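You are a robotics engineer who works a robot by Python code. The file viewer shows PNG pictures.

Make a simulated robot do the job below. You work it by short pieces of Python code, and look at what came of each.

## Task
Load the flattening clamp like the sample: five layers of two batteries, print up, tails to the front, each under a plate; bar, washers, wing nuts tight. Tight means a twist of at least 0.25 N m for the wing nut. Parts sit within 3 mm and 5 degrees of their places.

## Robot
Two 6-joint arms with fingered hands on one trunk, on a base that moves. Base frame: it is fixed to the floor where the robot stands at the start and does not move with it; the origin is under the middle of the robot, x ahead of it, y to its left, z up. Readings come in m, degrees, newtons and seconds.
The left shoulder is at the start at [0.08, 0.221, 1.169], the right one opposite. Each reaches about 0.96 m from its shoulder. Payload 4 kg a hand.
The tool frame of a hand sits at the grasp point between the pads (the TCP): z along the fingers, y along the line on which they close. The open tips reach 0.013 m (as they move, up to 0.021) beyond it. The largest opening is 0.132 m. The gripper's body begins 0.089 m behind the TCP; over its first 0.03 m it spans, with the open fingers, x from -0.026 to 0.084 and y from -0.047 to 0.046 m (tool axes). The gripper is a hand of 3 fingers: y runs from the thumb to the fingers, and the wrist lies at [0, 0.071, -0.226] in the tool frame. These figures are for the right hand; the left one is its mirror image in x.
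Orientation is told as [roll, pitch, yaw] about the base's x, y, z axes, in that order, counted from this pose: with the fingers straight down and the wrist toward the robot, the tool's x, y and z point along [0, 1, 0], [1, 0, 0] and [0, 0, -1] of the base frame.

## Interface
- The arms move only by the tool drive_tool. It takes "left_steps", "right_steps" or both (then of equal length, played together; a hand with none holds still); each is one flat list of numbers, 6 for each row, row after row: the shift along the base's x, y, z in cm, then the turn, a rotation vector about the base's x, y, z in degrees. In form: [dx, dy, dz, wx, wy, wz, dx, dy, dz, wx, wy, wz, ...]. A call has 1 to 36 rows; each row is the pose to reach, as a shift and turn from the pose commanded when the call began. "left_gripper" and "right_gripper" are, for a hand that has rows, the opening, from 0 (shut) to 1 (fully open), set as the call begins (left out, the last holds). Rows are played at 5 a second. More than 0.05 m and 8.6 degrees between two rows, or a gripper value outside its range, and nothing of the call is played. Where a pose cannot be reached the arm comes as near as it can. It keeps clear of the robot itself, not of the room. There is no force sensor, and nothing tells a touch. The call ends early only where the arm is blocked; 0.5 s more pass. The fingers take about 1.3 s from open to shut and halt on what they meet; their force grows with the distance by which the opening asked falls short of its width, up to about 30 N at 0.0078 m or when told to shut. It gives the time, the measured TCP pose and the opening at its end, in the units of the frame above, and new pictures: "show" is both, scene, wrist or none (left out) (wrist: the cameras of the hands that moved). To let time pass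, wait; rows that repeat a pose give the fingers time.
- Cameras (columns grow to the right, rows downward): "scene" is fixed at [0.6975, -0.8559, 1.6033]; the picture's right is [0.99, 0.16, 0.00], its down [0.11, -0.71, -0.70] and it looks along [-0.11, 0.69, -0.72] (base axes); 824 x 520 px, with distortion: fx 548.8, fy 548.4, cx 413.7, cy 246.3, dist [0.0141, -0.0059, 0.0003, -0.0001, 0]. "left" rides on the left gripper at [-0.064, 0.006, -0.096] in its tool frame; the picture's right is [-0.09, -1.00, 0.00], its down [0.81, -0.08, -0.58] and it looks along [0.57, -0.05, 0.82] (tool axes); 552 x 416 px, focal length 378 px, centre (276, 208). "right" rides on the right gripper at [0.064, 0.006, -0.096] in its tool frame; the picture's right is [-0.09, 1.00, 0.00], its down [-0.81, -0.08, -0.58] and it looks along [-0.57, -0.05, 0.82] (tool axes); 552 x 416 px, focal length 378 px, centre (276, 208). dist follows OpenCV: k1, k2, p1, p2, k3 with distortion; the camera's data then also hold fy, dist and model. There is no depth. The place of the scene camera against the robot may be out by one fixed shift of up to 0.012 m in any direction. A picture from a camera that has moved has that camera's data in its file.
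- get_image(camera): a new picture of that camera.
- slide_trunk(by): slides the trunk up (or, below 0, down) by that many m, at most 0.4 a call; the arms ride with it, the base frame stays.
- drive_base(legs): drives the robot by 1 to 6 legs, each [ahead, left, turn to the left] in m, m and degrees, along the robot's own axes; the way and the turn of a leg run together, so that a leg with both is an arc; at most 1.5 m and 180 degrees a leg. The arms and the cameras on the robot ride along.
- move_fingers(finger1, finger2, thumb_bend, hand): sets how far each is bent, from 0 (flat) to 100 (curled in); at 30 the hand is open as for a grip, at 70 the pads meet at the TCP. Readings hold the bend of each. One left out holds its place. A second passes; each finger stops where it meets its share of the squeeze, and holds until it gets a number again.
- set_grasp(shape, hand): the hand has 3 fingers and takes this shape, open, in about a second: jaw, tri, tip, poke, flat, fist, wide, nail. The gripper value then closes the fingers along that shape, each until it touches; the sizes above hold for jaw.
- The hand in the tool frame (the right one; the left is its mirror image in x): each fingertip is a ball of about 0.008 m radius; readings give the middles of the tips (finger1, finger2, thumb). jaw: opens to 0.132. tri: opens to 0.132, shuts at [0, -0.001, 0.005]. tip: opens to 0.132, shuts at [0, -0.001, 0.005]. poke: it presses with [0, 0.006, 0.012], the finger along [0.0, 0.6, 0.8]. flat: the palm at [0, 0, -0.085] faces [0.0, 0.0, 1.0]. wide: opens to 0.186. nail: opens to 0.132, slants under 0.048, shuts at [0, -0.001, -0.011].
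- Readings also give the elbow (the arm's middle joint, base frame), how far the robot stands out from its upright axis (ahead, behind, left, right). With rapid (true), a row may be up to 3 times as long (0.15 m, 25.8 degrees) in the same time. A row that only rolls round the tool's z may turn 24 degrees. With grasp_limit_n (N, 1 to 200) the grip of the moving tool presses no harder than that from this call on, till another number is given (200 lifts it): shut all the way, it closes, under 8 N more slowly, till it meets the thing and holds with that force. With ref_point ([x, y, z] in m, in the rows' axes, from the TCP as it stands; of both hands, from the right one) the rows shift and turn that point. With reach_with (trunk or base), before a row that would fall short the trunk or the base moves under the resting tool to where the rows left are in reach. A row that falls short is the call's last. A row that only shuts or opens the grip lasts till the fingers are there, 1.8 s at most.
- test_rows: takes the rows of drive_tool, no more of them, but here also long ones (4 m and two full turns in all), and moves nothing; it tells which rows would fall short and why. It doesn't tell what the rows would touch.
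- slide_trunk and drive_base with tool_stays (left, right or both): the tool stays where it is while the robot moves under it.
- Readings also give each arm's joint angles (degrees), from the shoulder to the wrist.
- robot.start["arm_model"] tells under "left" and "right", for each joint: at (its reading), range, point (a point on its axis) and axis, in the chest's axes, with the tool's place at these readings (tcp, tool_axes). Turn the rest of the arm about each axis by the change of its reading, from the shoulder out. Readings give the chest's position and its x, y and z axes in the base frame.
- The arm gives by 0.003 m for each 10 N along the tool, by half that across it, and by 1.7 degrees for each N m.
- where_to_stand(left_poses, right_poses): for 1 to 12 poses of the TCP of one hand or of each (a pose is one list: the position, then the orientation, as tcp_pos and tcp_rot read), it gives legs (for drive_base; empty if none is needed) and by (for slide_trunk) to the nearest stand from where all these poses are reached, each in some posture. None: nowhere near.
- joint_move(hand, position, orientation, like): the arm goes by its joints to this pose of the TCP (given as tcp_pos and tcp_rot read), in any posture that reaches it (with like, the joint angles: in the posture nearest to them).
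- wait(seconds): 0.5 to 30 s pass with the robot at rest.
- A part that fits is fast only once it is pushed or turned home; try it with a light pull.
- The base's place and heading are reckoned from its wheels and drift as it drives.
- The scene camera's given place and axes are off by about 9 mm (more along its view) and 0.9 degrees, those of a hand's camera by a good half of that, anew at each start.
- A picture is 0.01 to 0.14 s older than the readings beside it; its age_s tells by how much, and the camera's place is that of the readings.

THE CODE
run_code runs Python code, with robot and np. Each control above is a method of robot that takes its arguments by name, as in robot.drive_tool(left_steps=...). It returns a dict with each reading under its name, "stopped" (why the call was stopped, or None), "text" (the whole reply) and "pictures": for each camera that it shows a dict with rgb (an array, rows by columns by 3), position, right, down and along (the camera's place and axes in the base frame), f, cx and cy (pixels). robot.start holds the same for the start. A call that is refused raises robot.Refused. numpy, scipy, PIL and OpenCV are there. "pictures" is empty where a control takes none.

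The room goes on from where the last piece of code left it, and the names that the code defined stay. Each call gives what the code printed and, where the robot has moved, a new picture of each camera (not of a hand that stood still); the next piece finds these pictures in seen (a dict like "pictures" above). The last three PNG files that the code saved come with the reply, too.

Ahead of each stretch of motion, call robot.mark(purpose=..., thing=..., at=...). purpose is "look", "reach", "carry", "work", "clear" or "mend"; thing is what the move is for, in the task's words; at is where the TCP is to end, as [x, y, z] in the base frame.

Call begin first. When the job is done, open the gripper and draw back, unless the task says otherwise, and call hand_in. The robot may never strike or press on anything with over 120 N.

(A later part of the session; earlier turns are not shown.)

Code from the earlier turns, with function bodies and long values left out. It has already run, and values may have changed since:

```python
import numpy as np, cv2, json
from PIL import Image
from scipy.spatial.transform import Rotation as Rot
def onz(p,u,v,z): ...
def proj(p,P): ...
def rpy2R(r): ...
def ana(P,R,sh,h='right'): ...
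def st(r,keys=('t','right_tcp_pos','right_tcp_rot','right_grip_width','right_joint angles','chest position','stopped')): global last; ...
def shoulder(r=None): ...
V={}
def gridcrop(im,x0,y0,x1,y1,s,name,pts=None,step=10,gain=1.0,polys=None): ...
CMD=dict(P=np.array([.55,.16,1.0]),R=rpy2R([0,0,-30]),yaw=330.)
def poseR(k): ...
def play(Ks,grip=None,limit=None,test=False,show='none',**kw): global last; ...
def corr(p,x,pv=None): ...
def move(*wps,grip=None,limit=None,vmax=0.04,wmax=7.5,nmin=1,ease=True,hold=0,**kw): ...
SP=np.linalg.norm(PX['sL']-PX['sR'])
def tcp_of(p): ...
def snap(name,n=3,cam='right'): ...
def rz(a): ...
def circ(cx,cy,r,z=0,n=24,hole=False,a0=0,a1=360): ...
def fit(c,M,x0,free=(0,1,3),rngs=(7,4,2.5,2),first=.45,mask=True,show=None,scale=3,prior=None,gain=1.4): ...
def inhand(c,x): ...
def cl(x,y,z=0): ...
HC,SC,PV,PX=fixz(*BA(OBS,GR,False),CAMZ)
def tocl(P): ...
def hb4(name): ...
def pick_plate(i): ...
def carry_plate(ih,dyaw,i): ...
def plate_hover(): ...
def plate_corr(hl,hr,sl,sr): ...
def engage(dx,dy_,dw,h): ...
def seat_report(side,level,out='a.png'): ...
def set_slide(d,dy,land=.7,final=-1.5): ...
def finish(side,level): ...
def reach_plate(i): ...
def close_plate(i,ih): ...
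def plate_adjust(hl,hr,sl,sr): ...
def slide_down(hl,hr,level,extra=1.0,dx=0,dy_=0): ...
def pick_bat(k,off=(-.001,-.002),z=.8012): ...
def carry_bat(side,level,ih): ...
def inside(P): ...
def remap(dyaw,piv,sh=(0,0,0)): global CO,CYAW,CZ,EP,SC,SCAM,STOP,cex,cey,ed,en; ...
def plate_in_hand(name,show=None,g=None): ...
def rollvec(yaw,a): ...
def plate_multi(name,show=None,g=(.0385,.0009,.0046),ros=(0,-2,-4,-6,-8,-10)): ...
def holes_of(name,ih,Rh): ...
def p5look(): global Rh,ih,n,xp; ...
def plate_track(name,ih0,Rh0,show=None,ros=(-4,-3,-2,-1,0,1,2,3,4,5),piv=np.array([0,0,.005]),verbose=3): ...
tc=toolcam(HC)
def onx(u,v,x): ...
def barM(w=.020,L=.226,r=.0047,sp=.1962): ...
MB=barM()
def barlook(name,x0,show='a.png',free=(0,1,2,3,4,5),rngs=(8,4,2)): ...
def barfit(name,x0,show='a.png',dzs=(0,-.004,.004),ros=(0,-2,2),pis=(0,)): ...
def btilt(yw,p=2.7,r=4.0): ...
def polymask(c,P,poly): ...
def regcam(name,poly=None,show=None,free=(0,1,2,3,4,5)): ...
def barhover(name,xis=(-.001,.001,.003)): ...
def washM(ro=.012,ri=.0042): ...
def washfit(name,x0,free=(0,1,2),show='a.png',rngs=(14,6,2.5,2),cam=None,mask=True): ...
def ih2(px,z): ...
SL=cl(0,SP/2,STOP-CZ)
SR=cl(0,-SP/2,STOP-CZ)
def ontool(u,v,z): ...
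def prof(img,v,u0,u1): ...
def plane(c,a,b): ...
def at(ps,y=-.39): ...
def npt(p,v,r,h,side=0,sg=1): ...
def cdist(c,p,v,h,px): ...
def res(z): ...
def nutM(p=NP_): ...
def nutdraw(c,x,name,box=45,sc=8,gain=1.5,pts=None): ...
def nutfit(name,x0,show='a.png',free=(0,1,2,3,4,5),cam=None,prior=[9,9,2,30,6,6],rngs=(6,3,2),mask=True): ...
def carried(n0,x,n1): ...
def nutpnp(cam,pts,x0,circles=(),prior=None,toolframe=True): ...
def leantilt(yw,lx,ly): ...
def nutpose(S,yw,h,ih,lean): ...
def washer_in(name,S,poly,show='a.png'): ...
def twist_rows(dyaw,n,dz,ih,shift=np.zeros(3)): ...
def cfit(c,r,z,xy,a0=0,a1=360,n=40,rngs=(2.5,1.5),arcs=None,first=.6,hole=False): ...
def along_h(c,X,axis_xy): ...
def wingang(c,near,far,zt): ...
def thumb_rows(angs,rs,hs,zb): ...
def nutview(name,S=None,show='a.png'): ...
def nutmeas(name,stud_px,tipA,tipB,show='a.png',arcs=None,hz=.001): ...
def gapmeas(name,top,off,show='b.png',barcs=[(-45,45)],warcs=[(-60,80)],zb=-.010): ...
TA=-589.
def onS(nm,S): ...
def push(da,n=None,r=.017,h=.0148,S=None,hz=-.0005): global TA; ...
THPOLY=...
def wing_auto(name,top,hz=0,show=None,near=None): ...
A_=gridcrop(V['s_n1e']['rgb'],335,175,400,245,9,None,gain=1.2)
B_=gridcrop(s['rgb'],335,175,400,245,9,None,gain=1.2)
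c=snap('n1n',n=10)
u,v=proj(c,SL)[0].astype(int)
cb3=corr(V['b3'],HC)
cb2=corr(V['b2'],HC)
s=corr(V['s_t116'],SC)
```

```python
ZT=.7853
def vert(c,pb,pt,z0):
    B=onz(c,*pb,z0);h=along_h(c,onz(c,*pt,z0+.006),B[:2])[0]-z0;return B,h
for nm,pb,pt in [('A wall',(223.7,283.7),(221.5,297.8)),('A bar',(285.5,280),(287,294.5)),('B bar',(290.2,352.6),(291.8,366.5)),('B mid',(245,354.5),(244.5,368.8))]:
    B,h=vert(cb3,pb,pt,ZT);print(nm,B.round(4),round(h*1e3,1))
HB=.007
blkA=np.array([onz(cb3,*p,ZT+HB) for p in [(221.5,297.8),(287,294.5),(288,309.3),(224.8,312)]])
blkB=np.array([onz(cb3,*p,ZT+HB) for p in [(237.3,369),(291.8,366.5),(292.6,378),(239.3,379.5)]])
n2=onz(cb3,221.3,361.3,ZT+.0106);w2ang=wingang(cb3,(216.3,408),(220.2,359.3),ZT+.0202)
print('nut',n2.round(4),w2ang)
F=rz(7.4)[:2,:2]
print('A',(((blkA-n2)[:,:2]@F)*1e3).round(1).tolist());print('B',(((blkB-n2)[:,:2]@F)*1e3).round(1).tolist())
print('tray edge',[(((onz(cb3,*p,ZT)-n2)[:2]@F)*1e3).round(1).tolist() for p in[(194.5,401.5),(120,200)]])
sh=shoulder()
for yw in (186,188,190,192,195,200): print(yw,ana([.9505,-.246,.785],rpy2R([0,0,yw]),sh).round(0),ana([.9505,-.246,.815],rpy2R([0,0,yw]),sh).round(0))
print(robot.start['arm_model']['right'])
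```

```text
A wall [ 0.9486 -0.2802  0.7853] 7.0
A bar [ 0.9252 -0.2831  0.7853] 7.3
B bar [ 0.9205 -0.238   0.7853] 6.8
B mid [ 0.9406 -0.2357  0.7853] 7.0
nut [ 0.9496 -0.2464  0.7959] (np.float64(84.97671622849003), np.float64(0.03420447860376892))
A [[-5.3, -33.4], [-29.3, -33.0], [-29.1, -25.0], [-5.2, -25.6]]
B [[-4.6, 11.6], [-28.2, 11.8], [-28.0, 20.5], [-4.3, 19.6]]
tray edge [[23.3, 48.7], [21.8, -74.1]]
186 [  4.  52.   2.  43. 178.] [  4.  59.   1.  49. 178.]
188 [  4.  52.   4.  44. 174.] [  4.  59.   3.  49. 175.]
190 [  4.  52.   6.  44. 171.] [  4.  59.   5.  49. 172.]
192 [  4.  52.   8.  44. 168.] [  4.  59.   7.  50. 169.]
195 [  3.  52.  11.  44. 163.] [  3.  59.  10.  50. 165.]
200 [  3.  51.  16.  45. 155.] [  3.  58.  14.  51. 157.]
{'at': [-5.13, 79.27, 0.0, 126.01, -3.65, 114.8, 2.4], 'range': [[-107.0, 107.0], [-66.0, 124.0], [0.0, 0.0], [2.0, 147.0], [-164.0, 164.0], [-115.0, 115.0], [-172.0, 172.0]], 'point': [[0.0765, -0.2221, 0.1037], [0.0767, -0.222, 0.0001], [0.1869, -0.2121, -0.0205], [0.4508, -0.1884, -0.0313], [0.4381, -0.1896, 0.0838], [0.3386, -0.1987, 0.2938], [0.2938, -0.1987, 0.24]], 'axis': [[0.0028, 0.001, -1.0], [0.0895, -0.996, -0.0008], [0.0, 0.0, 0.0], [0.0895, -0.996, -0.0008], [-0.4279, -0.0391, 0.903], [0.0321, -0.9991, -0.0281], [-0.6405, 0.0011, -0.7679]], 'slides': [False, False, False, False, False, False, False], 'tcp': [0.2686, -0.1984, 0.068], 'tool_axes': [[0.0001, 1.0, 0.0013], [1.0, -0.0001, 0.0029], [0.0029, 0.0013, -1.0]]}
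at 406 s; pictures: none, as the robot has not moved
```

```python
robot.mark(purpose='clear',thing='wing nut 1',at=[float(v) for v in CMD['P']+[0,0,.035]])
Ks=thumb_rows([TA+12,TA+14,TA+14],[.018,.020,.020],[.017,.030,.042],-.0105);play(Ks)
N2=np.array([.9505,-.2455,.7847]);yw=205;R_=rpy2R([0,0,yw]);T=N2+R_@np.array([.006,0,0])
robot.mark(purpose='reach',thing='wing nut 2',at=[float(T[0]),float(T[1]),.799])
st(robot.move_fingers(finger1=42,finger2=62,thumb_bend=62,hand='right'));print(last['right_fingertips'],last['right_bend'])
move(([.58,.02,.925],255),([.84,-.18,.88],216),(np.r_[T[:2]+[.001,-.002],.831],yw),vmax=.045,wmax=8)
c=snap('n2a',n=4);xn=nutfit('n2a',np.r_[N2,85,0,0],free=(0,1,2,3),rngs=(10,5,2))
print(last['right_fingertips'])
```

```text
t 406.9 P [0.4014, 0.0955, 0.9108] err mm [-0.8  3.2 -2.2] deg [0.08 0.12 0.1 ] w 0.0793 J [-61, -4, 0, 122, 17, -81, 157] cz 1.3868 
407.7 | [0.4012, 0.0954, 0.9109] | [-0.1, 0.1, -79.9] | 0.062 | [-60.7, -3.9, 0.0, 121.7, 16.7, -81.1, 156.7] | [0.1939, -0.098, 1.3868] | None
[[0.0124, 0.0541, 0.0055], [-0.0131, 0.0222, 0.005], [-0.0004, -0.0219, 0.0041]] [42.0, 61.0, 62.0]
t 411.8 P [0.9537, -0.2533, 0.8314] err mm [-0.3 -0.4  0.4] deg [-0.13  0.05  0.  ] w 0.062 J [12, 30, 0, 61, 18, -56, 151] cz 1.3877 
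nut [ 0.9505 -0.2463  0.7846 84.8904  0.      0.    ] (56, 58, 0.17) inhand base [-7.7 -1.1 45.2] axis lean x,y deg [-0.2  0.2] wing ang 30.1
[[0.0124, 0.0541, 0.0055], [-0.0115, 0.021, 0.0061], [-0.0004, -0.0219, 0.0041]]
at 412 s; pictures: scene, right, a.png
```

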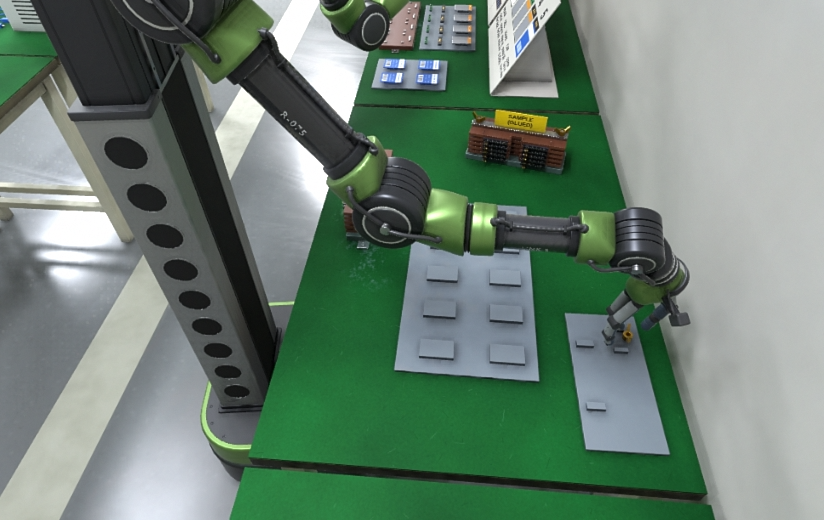

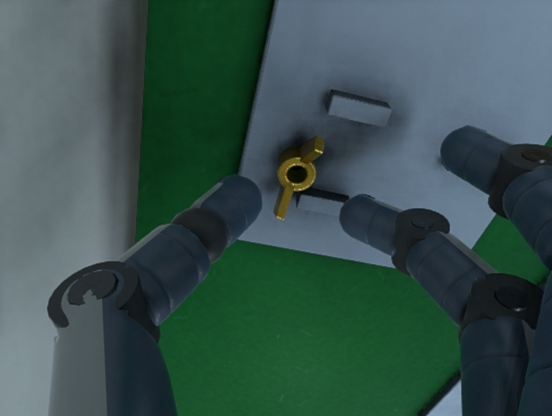

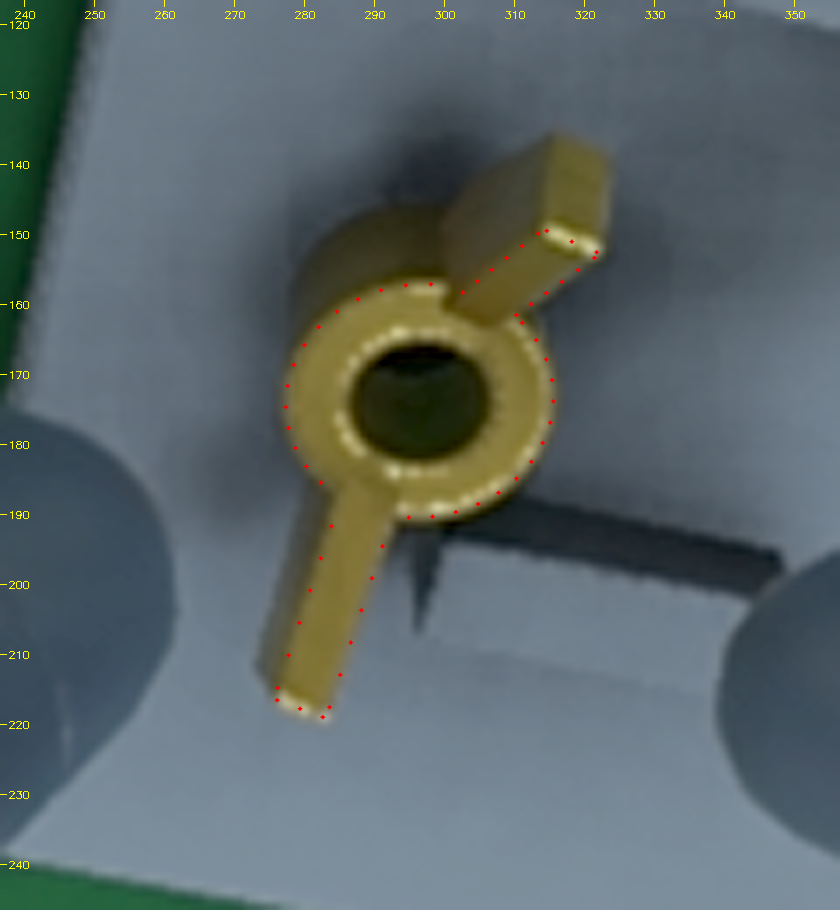

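```python
R_=rpy2R([0,0,CMD['yaw']]);T=CMD['P']+R_@np.array([-.0015,-.0011,0])
play(np.array([np.r_[T[:2],z,CMD['yaw'],0,0] for z in (.825,.815,.807,.802,.7987)]))
c=snap('n2b',n=4);xn=nutfit('n2b',xn,free=(0,1,2,3),rngs=(8,4,2))
print(last['right_fingertips'])
```

```text
t 413.4 P [0.9528, -0.2503, 0.8005] err mm [-1.6  0.8  1.8] deg [-0.18  0.14  0.  ] w 0.0622 J [12, 32, 0, 54, 20, -50, 149] cz 1.389 
nut [ 0.9489 -0.2459  0.7851 84.9211  0.      0.    ] (53, 58, 0.25) inhand base [-6.8  1.3 15.6] axis lean x,y deg [-0.1  0.2] wing ang 30.1
[[0.0124, 0.0538, 0.0052], [-0.011, 0.0228, 0.0047], [-0.0004, -0.0219, 0.0041]]
at 413 s; pictures: scene, right, a.png
```

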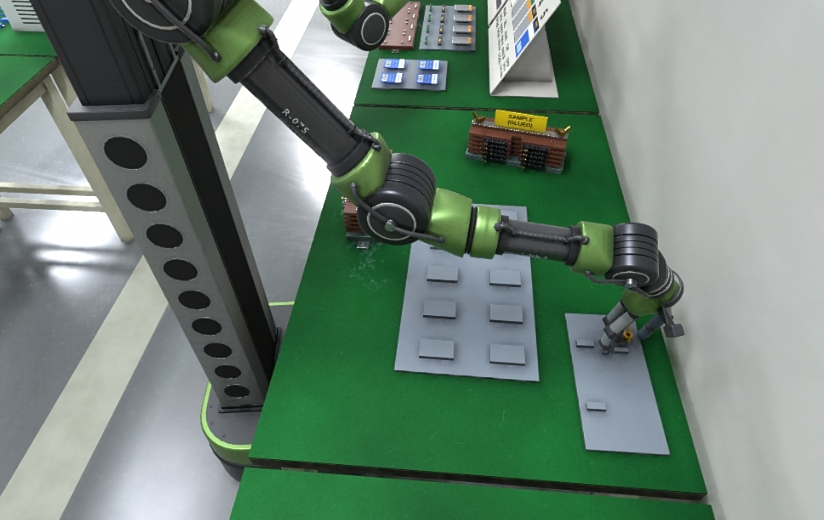

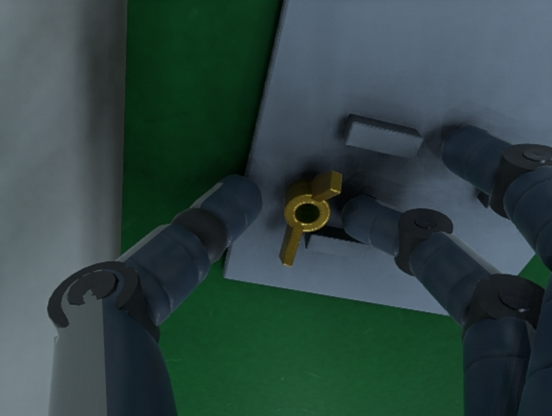

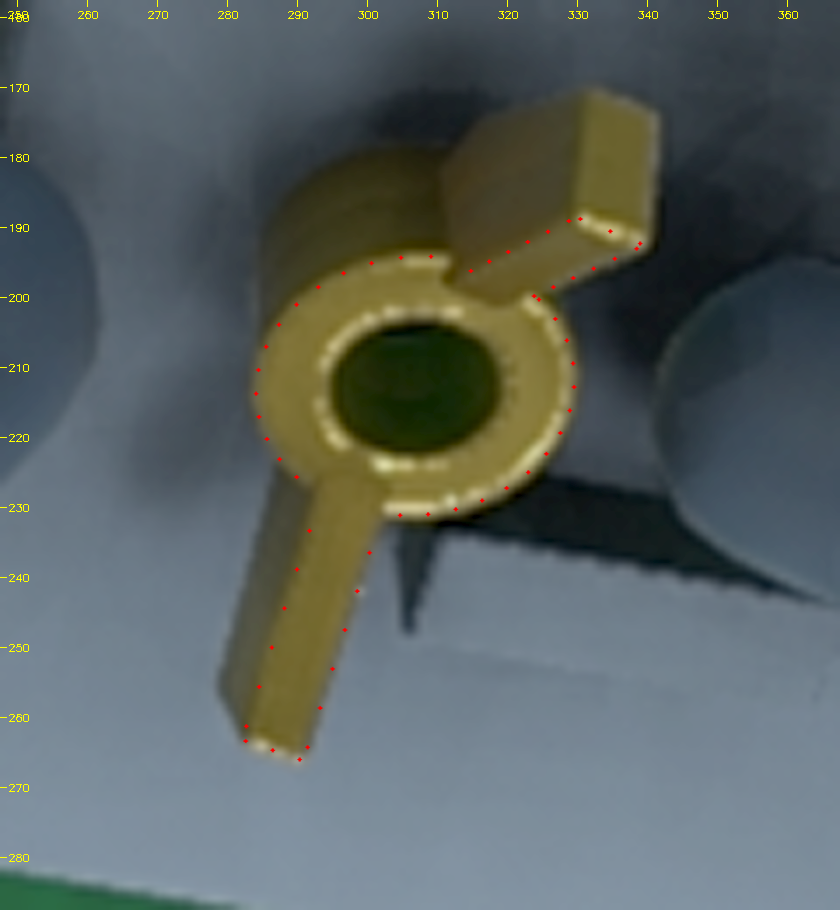

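```python
T=CMD['P']+R_@np.array([-.0006,.0006,0])+[0,0,.0005]
play(np.array([np.r_[T,CMD['yaw'],0,0]]),limit=10)
st(robot.move_fingers(finger2=70,thumb_bend=70,hand='right'));print(last['right_fingertips'],last['right_bend'])
c=snap('n2c',n=4);xn=nutfit('n2c',xn,rngs=(8,4,2))
```

```text
t 414.3 P [0.9524, -0.2516, 0.799] err mm [-1.2 -0.8 -0.2] deg [-0.27  0.1   0.  ] w 0.0625 J [12, 32, 0, 54, 19, -50, 149] cz 1.389 
415.7 | [0.9568, -0.2509, 0.8013] | [0.0, 0.3, -155.0] | 0.0571 | [11.7, 31.7, 0.0, 54.4, 19.6, -49.7, 148.7] | [0.194, -0.0989, 1.3875] | None
[[0.0122, 0.053, 0.0057], [-0.0117, 0.0232, 0.0061], [-0.0008, -0.0179, 0.0068]] [42.0, 61.0, 68.0]
nut [ 0.9494 -0.2473  0.7866 85.973  -1.4714  0.4849] (55, 58, 0.2) inhand base [-6.1  4.1 16.3] axis lean x,y deg [-1.1 -1.3] wing ang 29.0
at 416 s; pictures: scene, right, a.png
```

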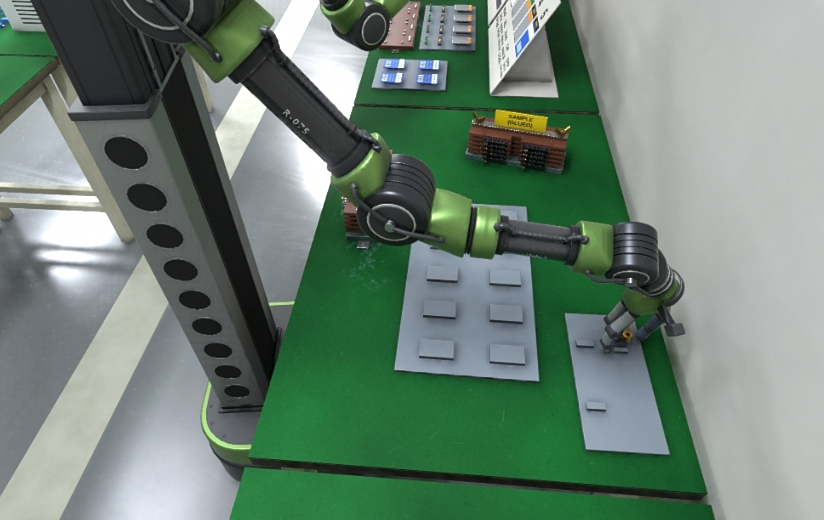

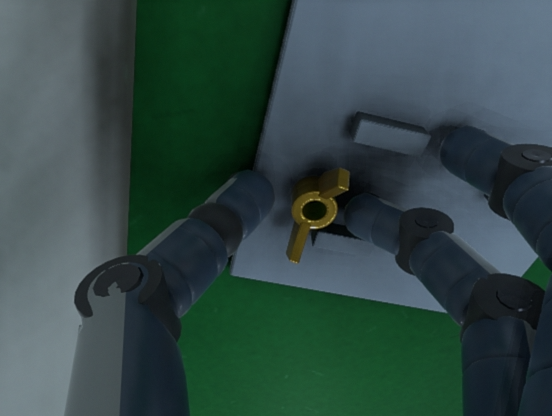

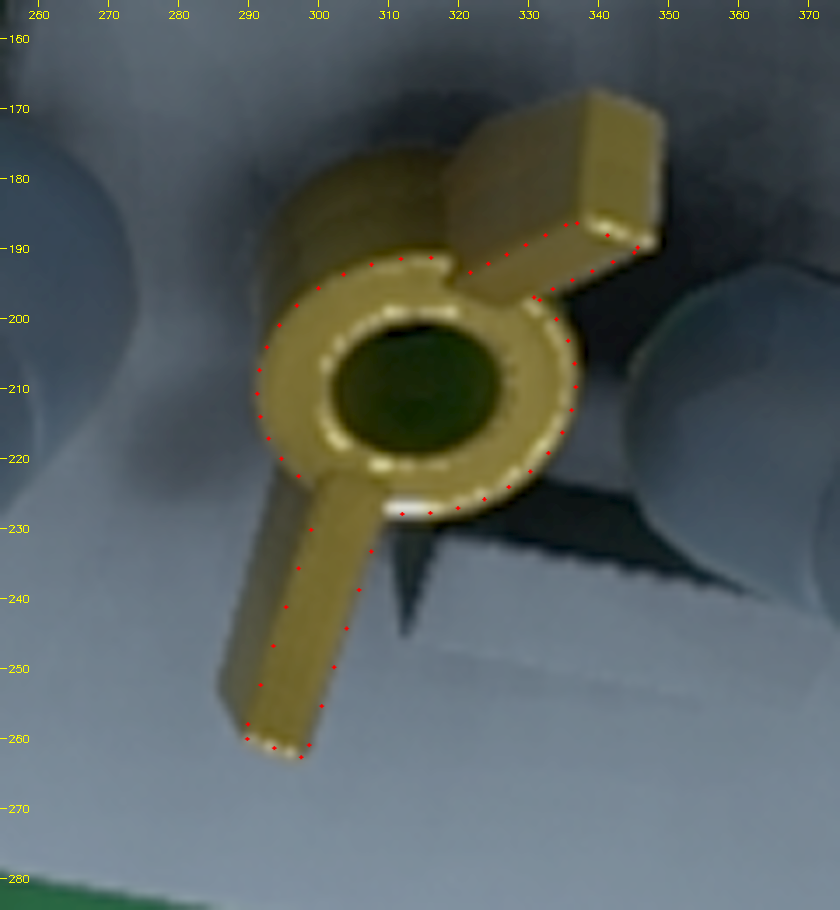

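```python
P0=CMD['P'].copy()
play(np.array([np.r_[P0+[0,0,z],CMD['yaw'],0,0] for z in (.002,.0035)]))
print(last['right_fingertips'],last['right_bend'])
c=snap('n2d',n=4);xn=nutfit('n2d',xn,rngs=(10,4,2))
```

```text
t 416.5 P [0.955, -0.2503, 0.8015] err mm [ 1.4  0.5 -1.2] deg [-0.09 -0.04  0.1 ] w 0.0569 J [12, 31, 0, 55, 19, -50, 149] cz 1.3874 
[[0.0122, 0.053, 0.0057], [-0.0117, 0.0232, 0.0061], [-0.0011, -0.017, 0.0067]] [42.0, 61.0, 68.0]
nut [ 0.9455 -0.2462  0.7864 82.3734 -1.4152  1.3855] (35, 58, 0.23) inhand base [-6.   4.7 16. ] axis lean x,y deg [-0.7 -1.8] wing ang 32.6
at 417 s; pictures: scene, a.png
```

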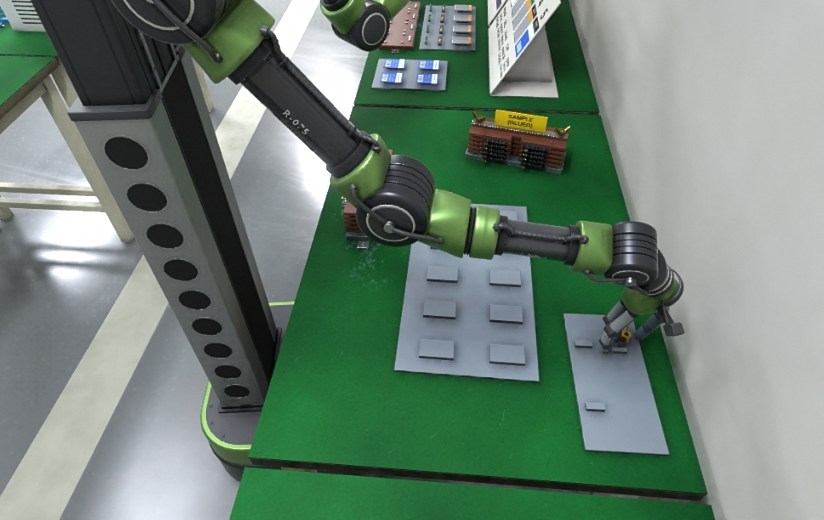

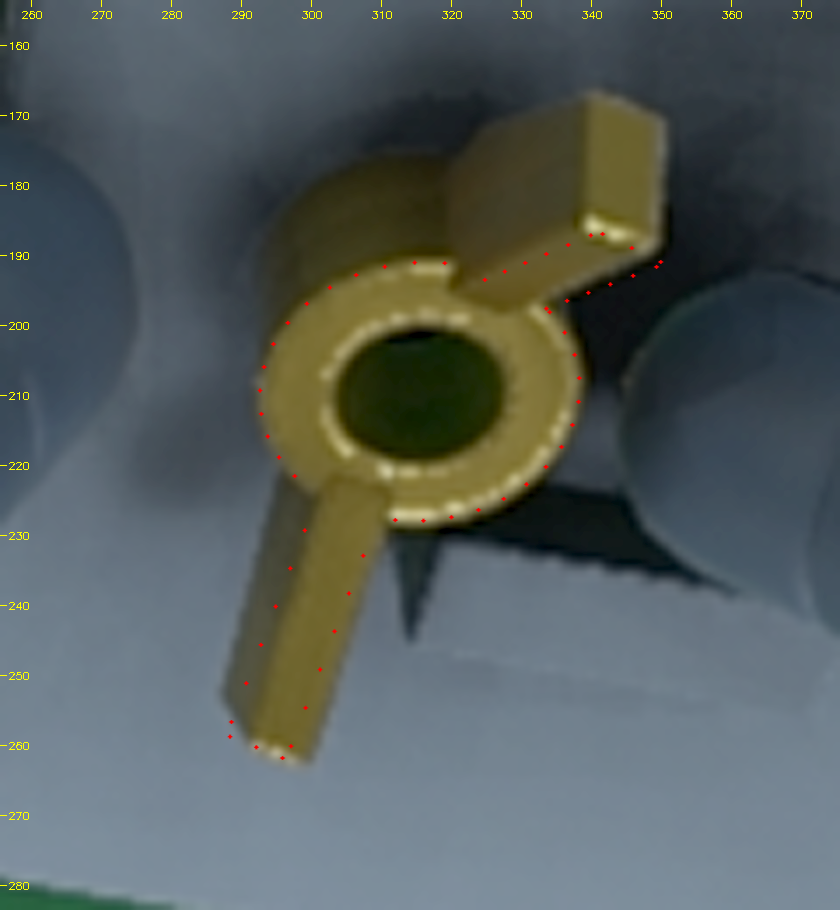

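```python
robot.mark(purpose='mend',thing='wing nut 2',at=[float(v) for v in CMD['P']])
st(robot.move_fingers(finger2=62,thumb_bend=63,hand='right'));print(last['right_fingertips'],last['right_bend'])
c=snap('n2e',n=4);xn=nutfit('n2e',np.r_[xn[:3],85,0,0],free=(0,1,2,3),rngs=(14,6,2),show='b.png')
gridcrop(c['rgb'],190,110,470,300,4,'a.png',gain=1.7)
```

```text
418.0 | [0.9526, -0.25, 0.8001] | [0.0, -0.1, -154.9] | 0.065 | [11.6, 31.1, 0.0, 55.3, 19.3, -50.4, 149.1] | [0.1941, -0.0994, 1.3874] | None
[[0.0119, 0.0543, 0.0052], [-0.0119, 0.0208, 0.0055], [0.0006, -0.0257, 0.0062]] [42.0, 62.0, 62.0]
nut [ 0.9431 -0.2435  0.7865 89.0588  0.      0.    ] (23, 58, 0.64) inhand base [-8.4  4.2 14.8] axis lean x,y deg [-0.   0.1] wing ang 25.9
at 418 s; pictures: scene, right, b.png, a.png
```

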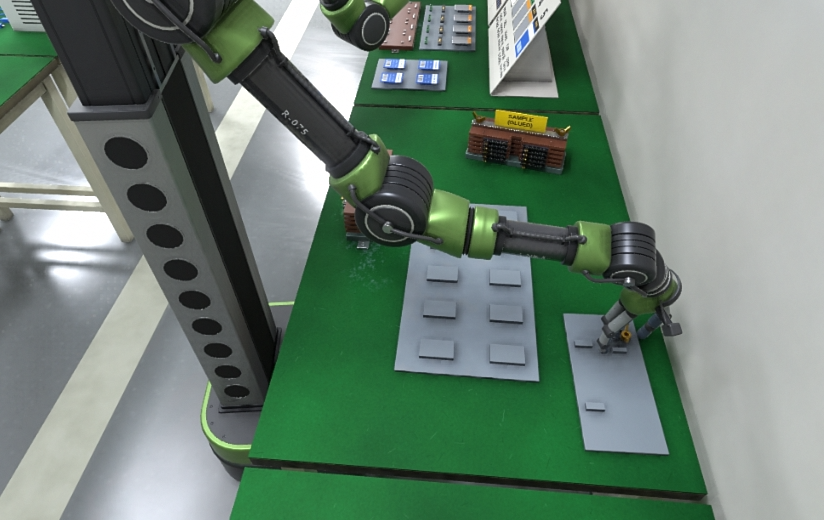

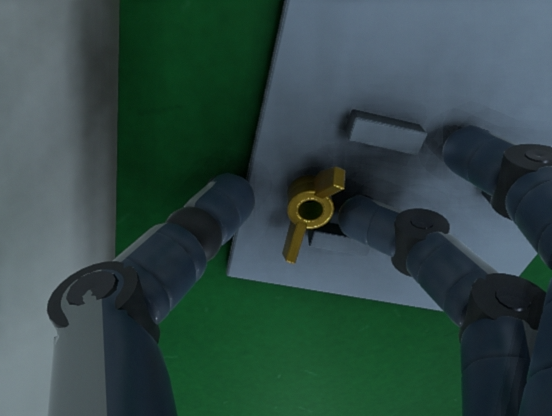

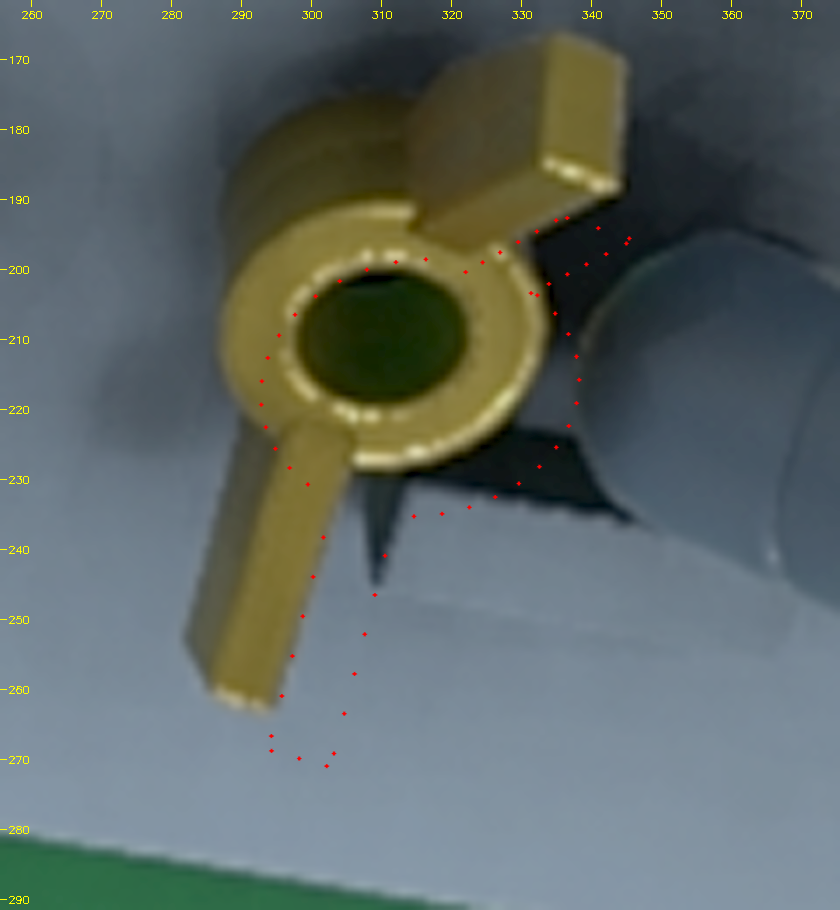

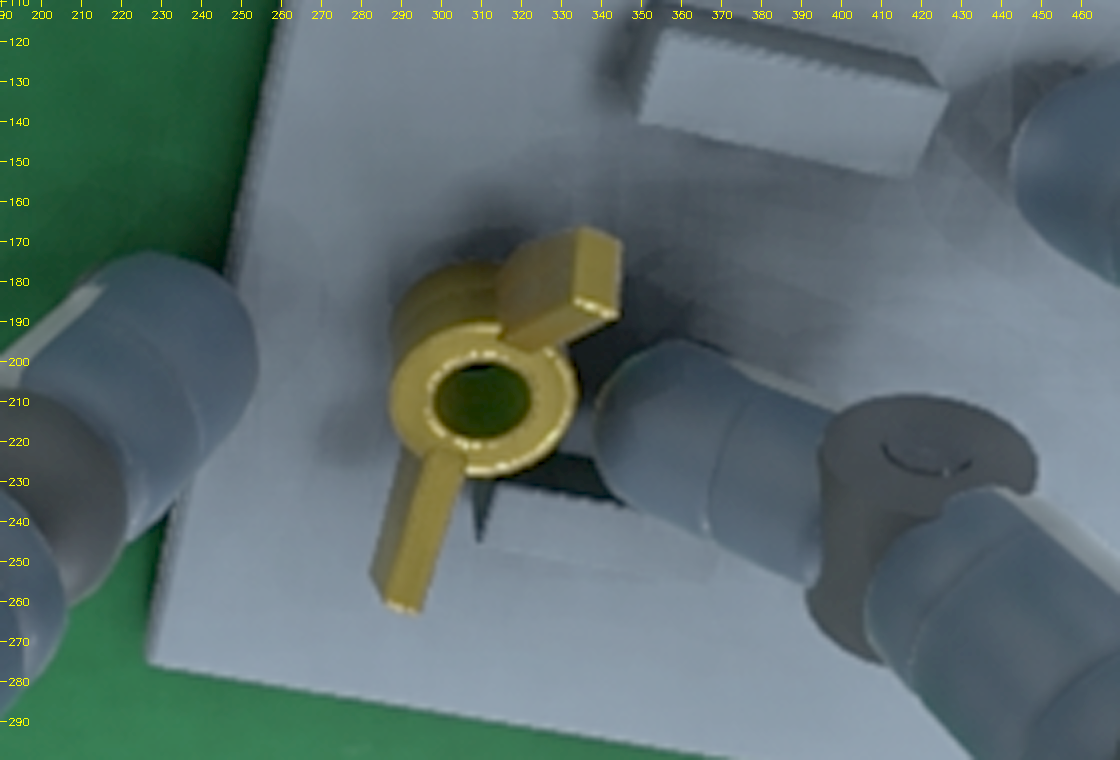

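```python
ih=ontool(310,209.8,.0059);print(ih*1e3)
T=CMD['P']+R_@np.array([ih[0]+.006,ih[1]-.0003,0])+[0,0,.0022]
play(np.array([np.r_[T,CMD['yaw'],0,0]]))
c=snap('n2f',n=3);P,R=tcp_of(V['n2f']);xn=nutfit('n2f',np.r_[P+R@[-.006,.0005,.0185],85,0,0],free=(0,1,2,3),rngs=(8,4,2),show='b.png')
print(last['right_fingertips'])
```

```text
[-6.0783  2.5225  5.9   ]
t 418.9 P [0.9497, -0.2501, 0.8008] err mm [-1.9  1.6 -4.1] deg [-0.04  0.09  0.1 ] w 0.0623 J [12, 31, 0, 56, 19, -51, 149] cz 1.3886 
nut [ 0.9475 -0.2455  0.7859 85.5622  0.      0.    ] (56, 58, 0.19) inhand base [-5.8  0.4 17.3] axis lean x,y deg [-0.   0.1] wing ang 29.4
[[0.0119, 0.0543, 0.0052], [-0.0112, 0.0216, 0.0053], [0.0006, -0.0223, 0.0053]]
at 419 s; pictures: scene, b.png
```

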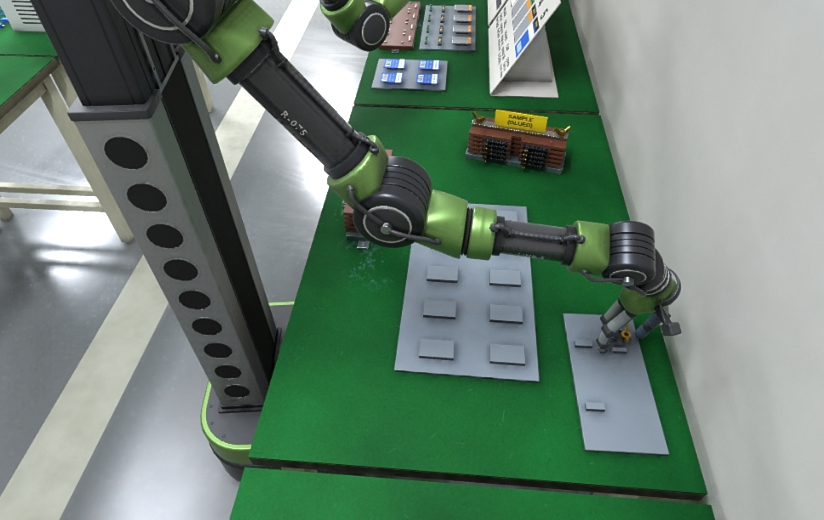

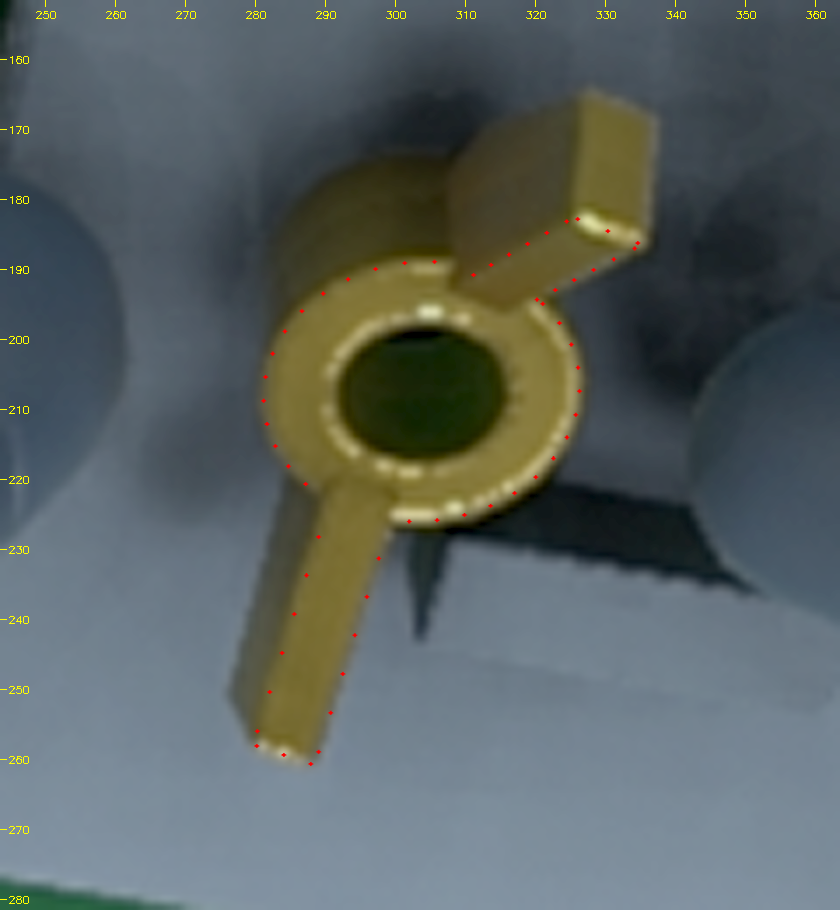

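```python
robot.mark(purpose='reach',thing='wing nut 2',at=[float(v) for v in CMD['P']-[0,0,.003]])
st(robot.move_fingers(finger2=70,thumb_bend=71,hand='right'));print(last['right_fingertips'],last['right_bend'])
c=snap('n2g',n=4);xn=nutfit('n2g',xn,rngs=(8,4,2))
```

```text
420.3 | [0.9513, -0.2515, 0.8014] | [0.0, -0.1, -154.9] | 0.0471 | [11.7, 30.8, 0.0, 56.2, 19.2, -51.0, 149.3] | [0.1956, -0.0979, 1.3887] | None
[[0.0119, 0.0543, 0.0052], [-0.0122, 0.018, 0.0088], [0.0006, -0.0059, 0.0027]] [42.0, 63.0, 72.0]
nut [ 0.9446 -0.2496  0.7866 82.7739 -3.5965  1.7418] (21, 58, 0.45) inhand base [-3.1  3.  16.9] axis lean x,y deg [-2.6 -3. ] wing ang 32.4
at 420 s; pictures: scene, right, a.png
```

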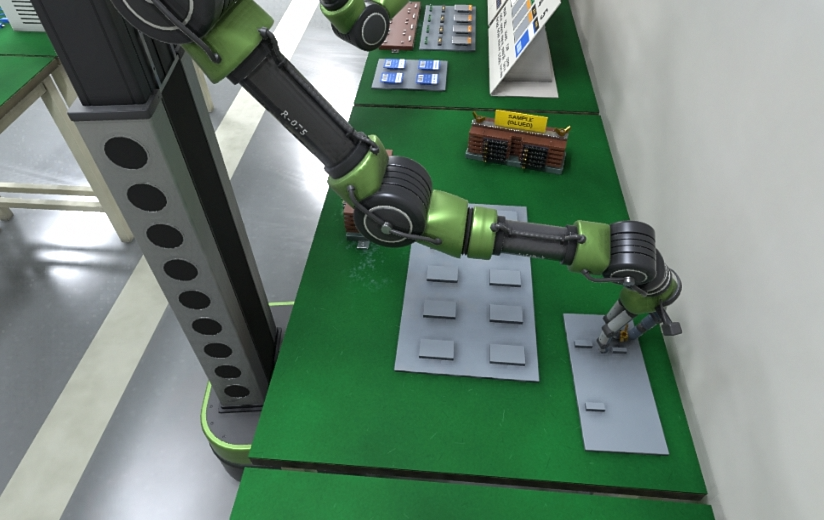

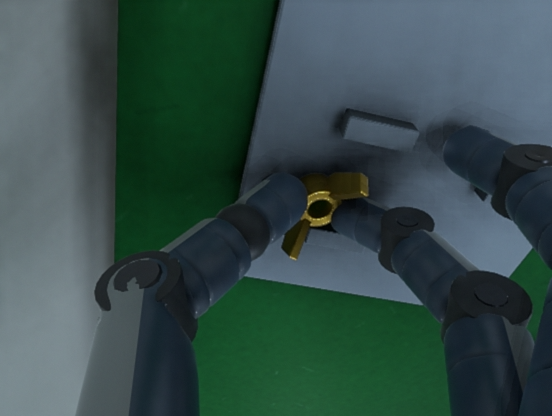

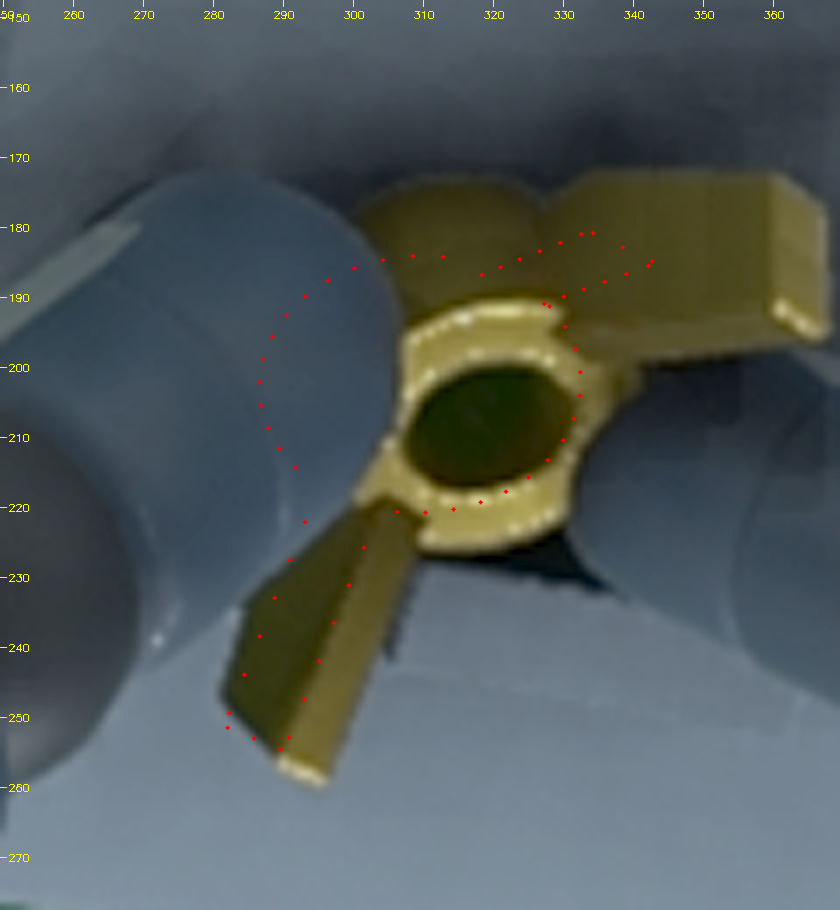

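```python
x_,up=nutpnp(tc,{'hole':(319.5,208.3),'ntip-':(360,191),'ntip+':(367.5,195.8),'nout-':(360,172.5),'nout+':(367.3,177.5),'ftip-':(289,256.3),'ftip+':(296,259.7),'fout-':(280.8,247),'froot-':(304.5,218.3),'froot+':(310.5,222)},[-.005,.004,.016,40,10,0],circles=[(0,(315,172.8)),(0,(303,177.5)),(.0106,(320,190.3)),(.0106,(320,226))])
Rn=Rot.from_rotvec(np.radians([x_[4],x_[5],0])).as_matrix()@rz(x_[3])@np.diag([1,-1,-1.])
for t in last['right_fingertips']:
    q=Rn.T@(np.array(t)-x_[:3])*1e3;print('tip in nut frame',q.round(1),'r',np.hypot(*q[:2]).round(1))
print(last['text'])
```

```text
base [-4.54  4.64 15.53] ang 44.7 lean of top x,y [-5.3  6.7] rms 0.41 max 0.9
tip in nut frame [ 46.4 -21.8  14.5] r 51.3
tip in nut frame [  3.8 -13.7   8.9] r 14.2
tip in nut frame [-4.  12.9 11. ] r 13.5
t: 420.3
left_tcp_pos: [0.5536, 0.6925, 1.1141]
left_tcp_rot: [48.1, -35.8, -3.2]
left_grip_width: 0.1318
left_shape: jaw
left_bend: [30.0, 30.0, 30.0]
left_fingertips: [[-0.0121, 0.074, 0.0045], [0.0123, 0.0742, 0.005], [0.0, -0.0746, 0.0046]]
left_joint angles: [40.0, 28.4, 0.0, 104.2, -31.3, -105.9, -41.8]
left_elbow: [0.3467, 0.3036, 1.0766]
right_tcp_pos: [0.9513, -0.2515, 0.8014]
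right_tcp_rot: [0.0, -0.1, -154.9]
right_grip_width: 0.0471
right_shape: fingers
right_bend: [42.0, 63.0, 72.0]
right_fingertips: [[0.0119, 0.0543, 0.0052], [-0.0122, 0.018, 0.0088], [0.0006, -0.0059, 0.0027]]
right_joint angles: [11.7, 30.8, 0.0, 56.2, 19.2, -51.0, 149.3]
right_elbow: [0.5456, -0.2915, 1.0883]
trunk travel left (down, up): [-0.64, 0.2]
robot x, y, heading: [0.1941, -0.103, 13.2]
stands out: [0.76, 0.29, 0.722, 0.411]
chest position: [0.1956, -0.0979, 1.3887]
chest axes: [[0.9732, 0.2299, -0.0028], [-0.2299, 0.9732, -0.0007], [0.0026, 0.0014, 1.0]]
at 420 s; pictures: none, as the robot has not moved
```

```python
robot.mark(purpose='carry',thing='wing nut 2',at=[float(v) for v in SR+[0,0,.008]])
P0=CMD['P'].copy()
play(np.array([np.r_[P0+[0,0,z],CMD['yaw'],0,0] for z in (.004,.011,.019,.027)]))
print(last['right_fingertips'],last['right_bend'])
c=snap('n2h',n=5);gridcrop(c['rgb'],255,150,385,280,7,'a.png',gain=1.5)
```

```text
t 422.3 P [0.9511, -0.2505, 0.8291] err mm [-0.5  1.2 -2.8] deg [-0.04  0.09  0.1 ] w 0.0502 J [12, 30, 0, 62, 18, -56, 151] cz 1.3886 
[[0.0118, 0.055, 0.0051], [-0.0124, 0.0161, 0.0071], [0.0001, -0.0091, 0.0052]] [42.0, 64.0, 70.0]
at 422 s; pictures: scene, right, a.png
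```

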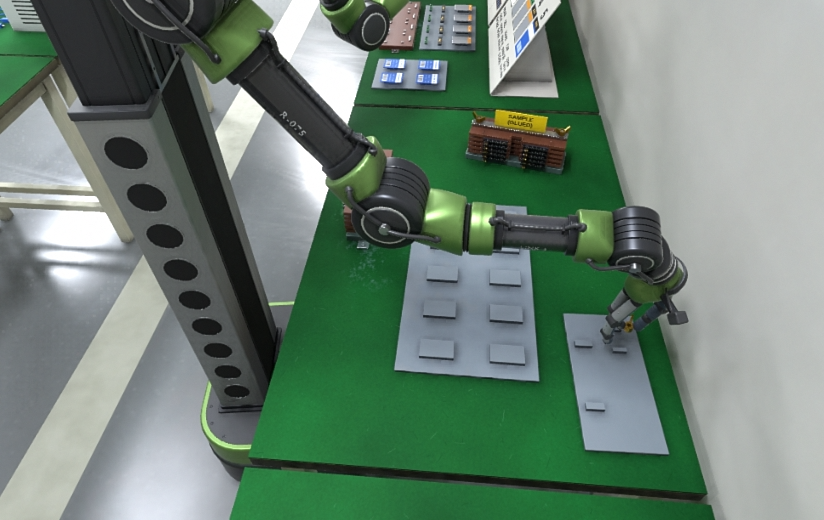

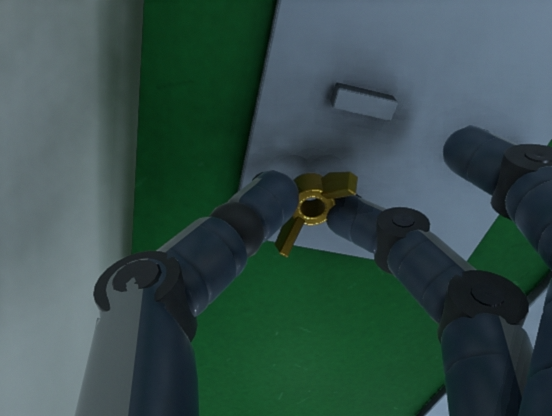

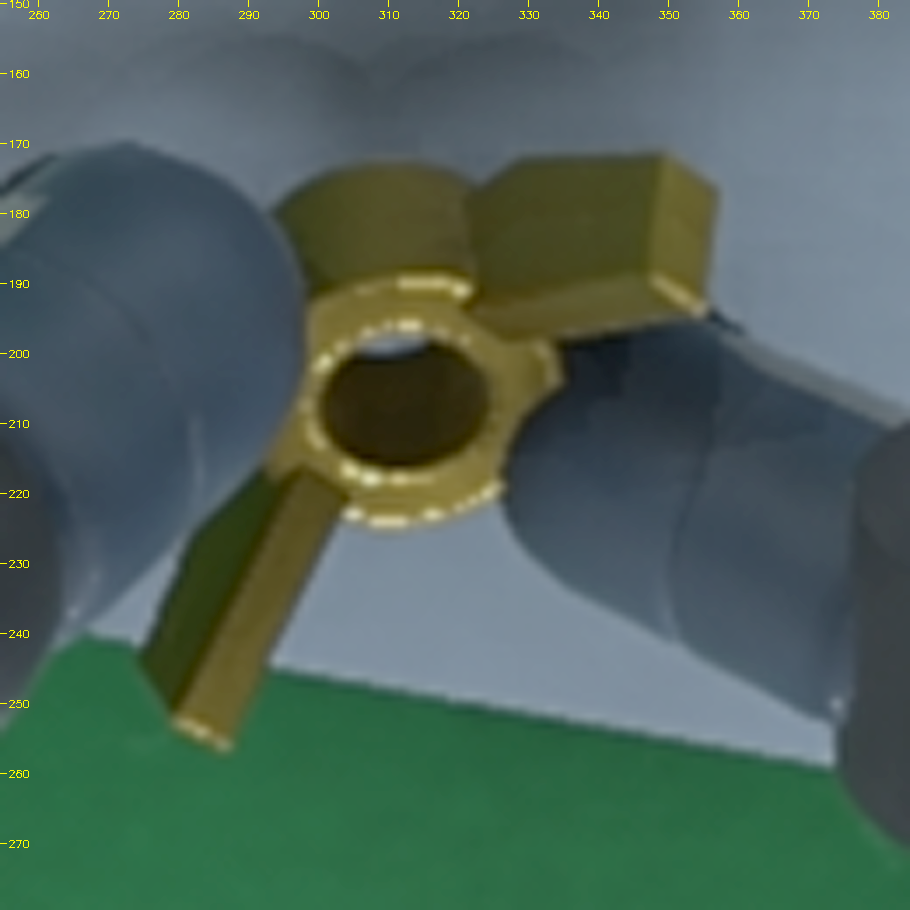

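```python
def tipsinnut(x_):
    Rn=Rot.from_rotvec(np.radians([x_[4],x_[5],0])).as_matrix()@rz(x_[3])@np.diag([1,-1,-1.])
    for t in last['right_fingertips'][1:]:
        q=Rn.T@(np.array(t)-x_[:3])*1e3;print('tip in nut frame',q.round(1),'r',np.hypot(*q[:2]).round(1))
x_,up=nutpnp(tc,{'hole':(312,206.7),'ntip-':(347.5,189),'ntip+':(355.3,194.5),'nout-':(349.7,171.3),'nout+':(357.2,176.7),'ftip-':(279,252.5),'ftip+':(287,257),'fout-':(274.3,244),'froot-':(297.5,216.3),'froot+':(304.3,220.7)},x_,circles=[(0,(311,172.4)),(0,(297,177.5)),(.0106,(313,188.7)),(.0106,(310,225))])
tipsinnut(x_)
lean=np.degrees(up[:2]);ihn=x_[:3].copy()
for yw in (300,310,320,330):
    k=nutpose(SR,yw,.005,ihn,lean);print(yw,ana(k[:3],poseR(k),shoulder()).round(0))
```

```text
base [-5.3   3.28 17.17] ang 43.3 lean of top x,y [-2.5  0.7] rms 0.34 max 1.0
tip in nut frame [  3.9 -13.8  10.5] r 14.3
tip in nut frame [-4.3 13.2 11.6] r 13.9
300 [ 50. 133.  38.  98. 122.]
310 [ 50. 132.  40. 104. 115.]
320 [ 51. 130.  43. 110. 108.]
330 [ 51. 129.  44. 116. 102.]
at 422 s; pictures: none, as the robot has not moved
```

```python
st(robot.wait(seconds=1.5));print(last['right_fingertips'])
c=snap('n2i',n=5)
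def shift(a,b,box):
    x0,y0,x1,y1=box;g=lambda n:V[n]['rgb'][y0:y1,x0:x1].astype(np.float32)@np.array([.5,.5,-1],np.float32)
    W=np.eye(2,3,dtype=np.float32);_,W=cv2.findTransformECC(g(a),g(b),W,cv2.MOTION_TRANSLATION);return W[:,2].round(2)
print('hub',shift('n2h','n2i',(295,185,335,228)),'near wing',shift('n2h','n2i',(335,165,365,200)),'far wing',shift('n2h','n2i',(270,235,298,263)))
```

```text
423.8 | [0.951, -0.2504, 0.8292] | [0.0, -0.1, -154.9] | 0.0502 | [11.7, 30.1, 0.0, 62.0, 18.0, -55.7, 151.4] | [0.1958, -0.0981, 1.3886] | None
[[0.0118, 0.055, 0.0051], [-0.0124, 0.0161, 0.0071], [0.0001, -0.0091, 0.0052]]
hub [0.01 0.  ] near wing [-0.01 -0.02] far wing [ 0.04 -0.06]
at 424 s; pictures: scene
```

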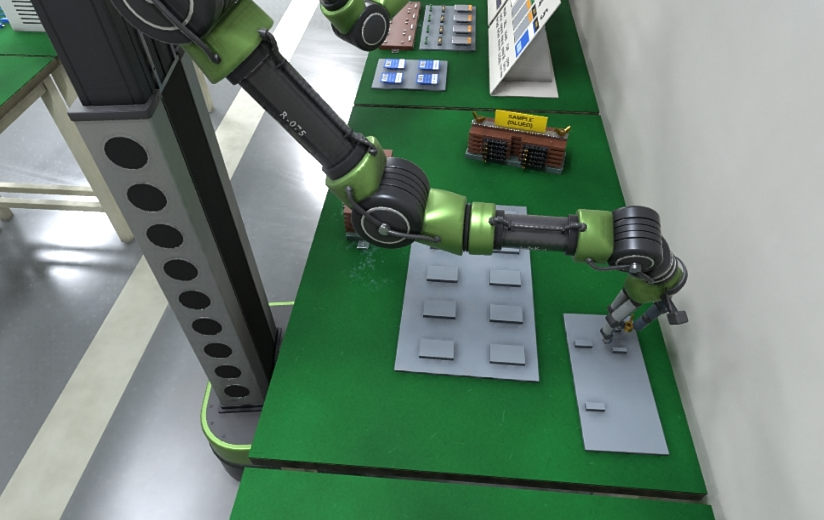

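```python
k=nutpose(SR,318,.0055,ihn,lean);k[:3]+=[.001,-.0015,.001]
move(([.80,-.215,.848],222),([.60,-.15,.885],262),(k[:3]+[.022,-.010,.012],309,k[4:]),(k[:3],k[3],k[4:]),vmax=.034,wmax=6.5)
c=snap('n2j',n=6)
print(last['right_fingertips'],(inhand('n2j',SR)*1e3).round(1))
gridcrop(c['rgb'],255,130,385,275,7,'a.png',gain=1.3,pts=[proj(c,SR)[0],proj(c,cl(0,-SP/2,.0715))[0]])
```

```text
t 428.8 P [0.429, -0.0574, 0.8966] err mm [-0.9  2.  -3.1] deg [ 0.08 -0.09  0.09] w 0.0501 J [-37, -16, 0, 131, 42, -109, 109] cz 1.3887 
[[0.0118, 0.055, 0.0051], [-0.0124, 0.0161, 0.0071], [0.0001, -0.0091, 0.0052]] [-3.6  3.5 22.7]
at 429 s; pictures: scene, right, a.png
```

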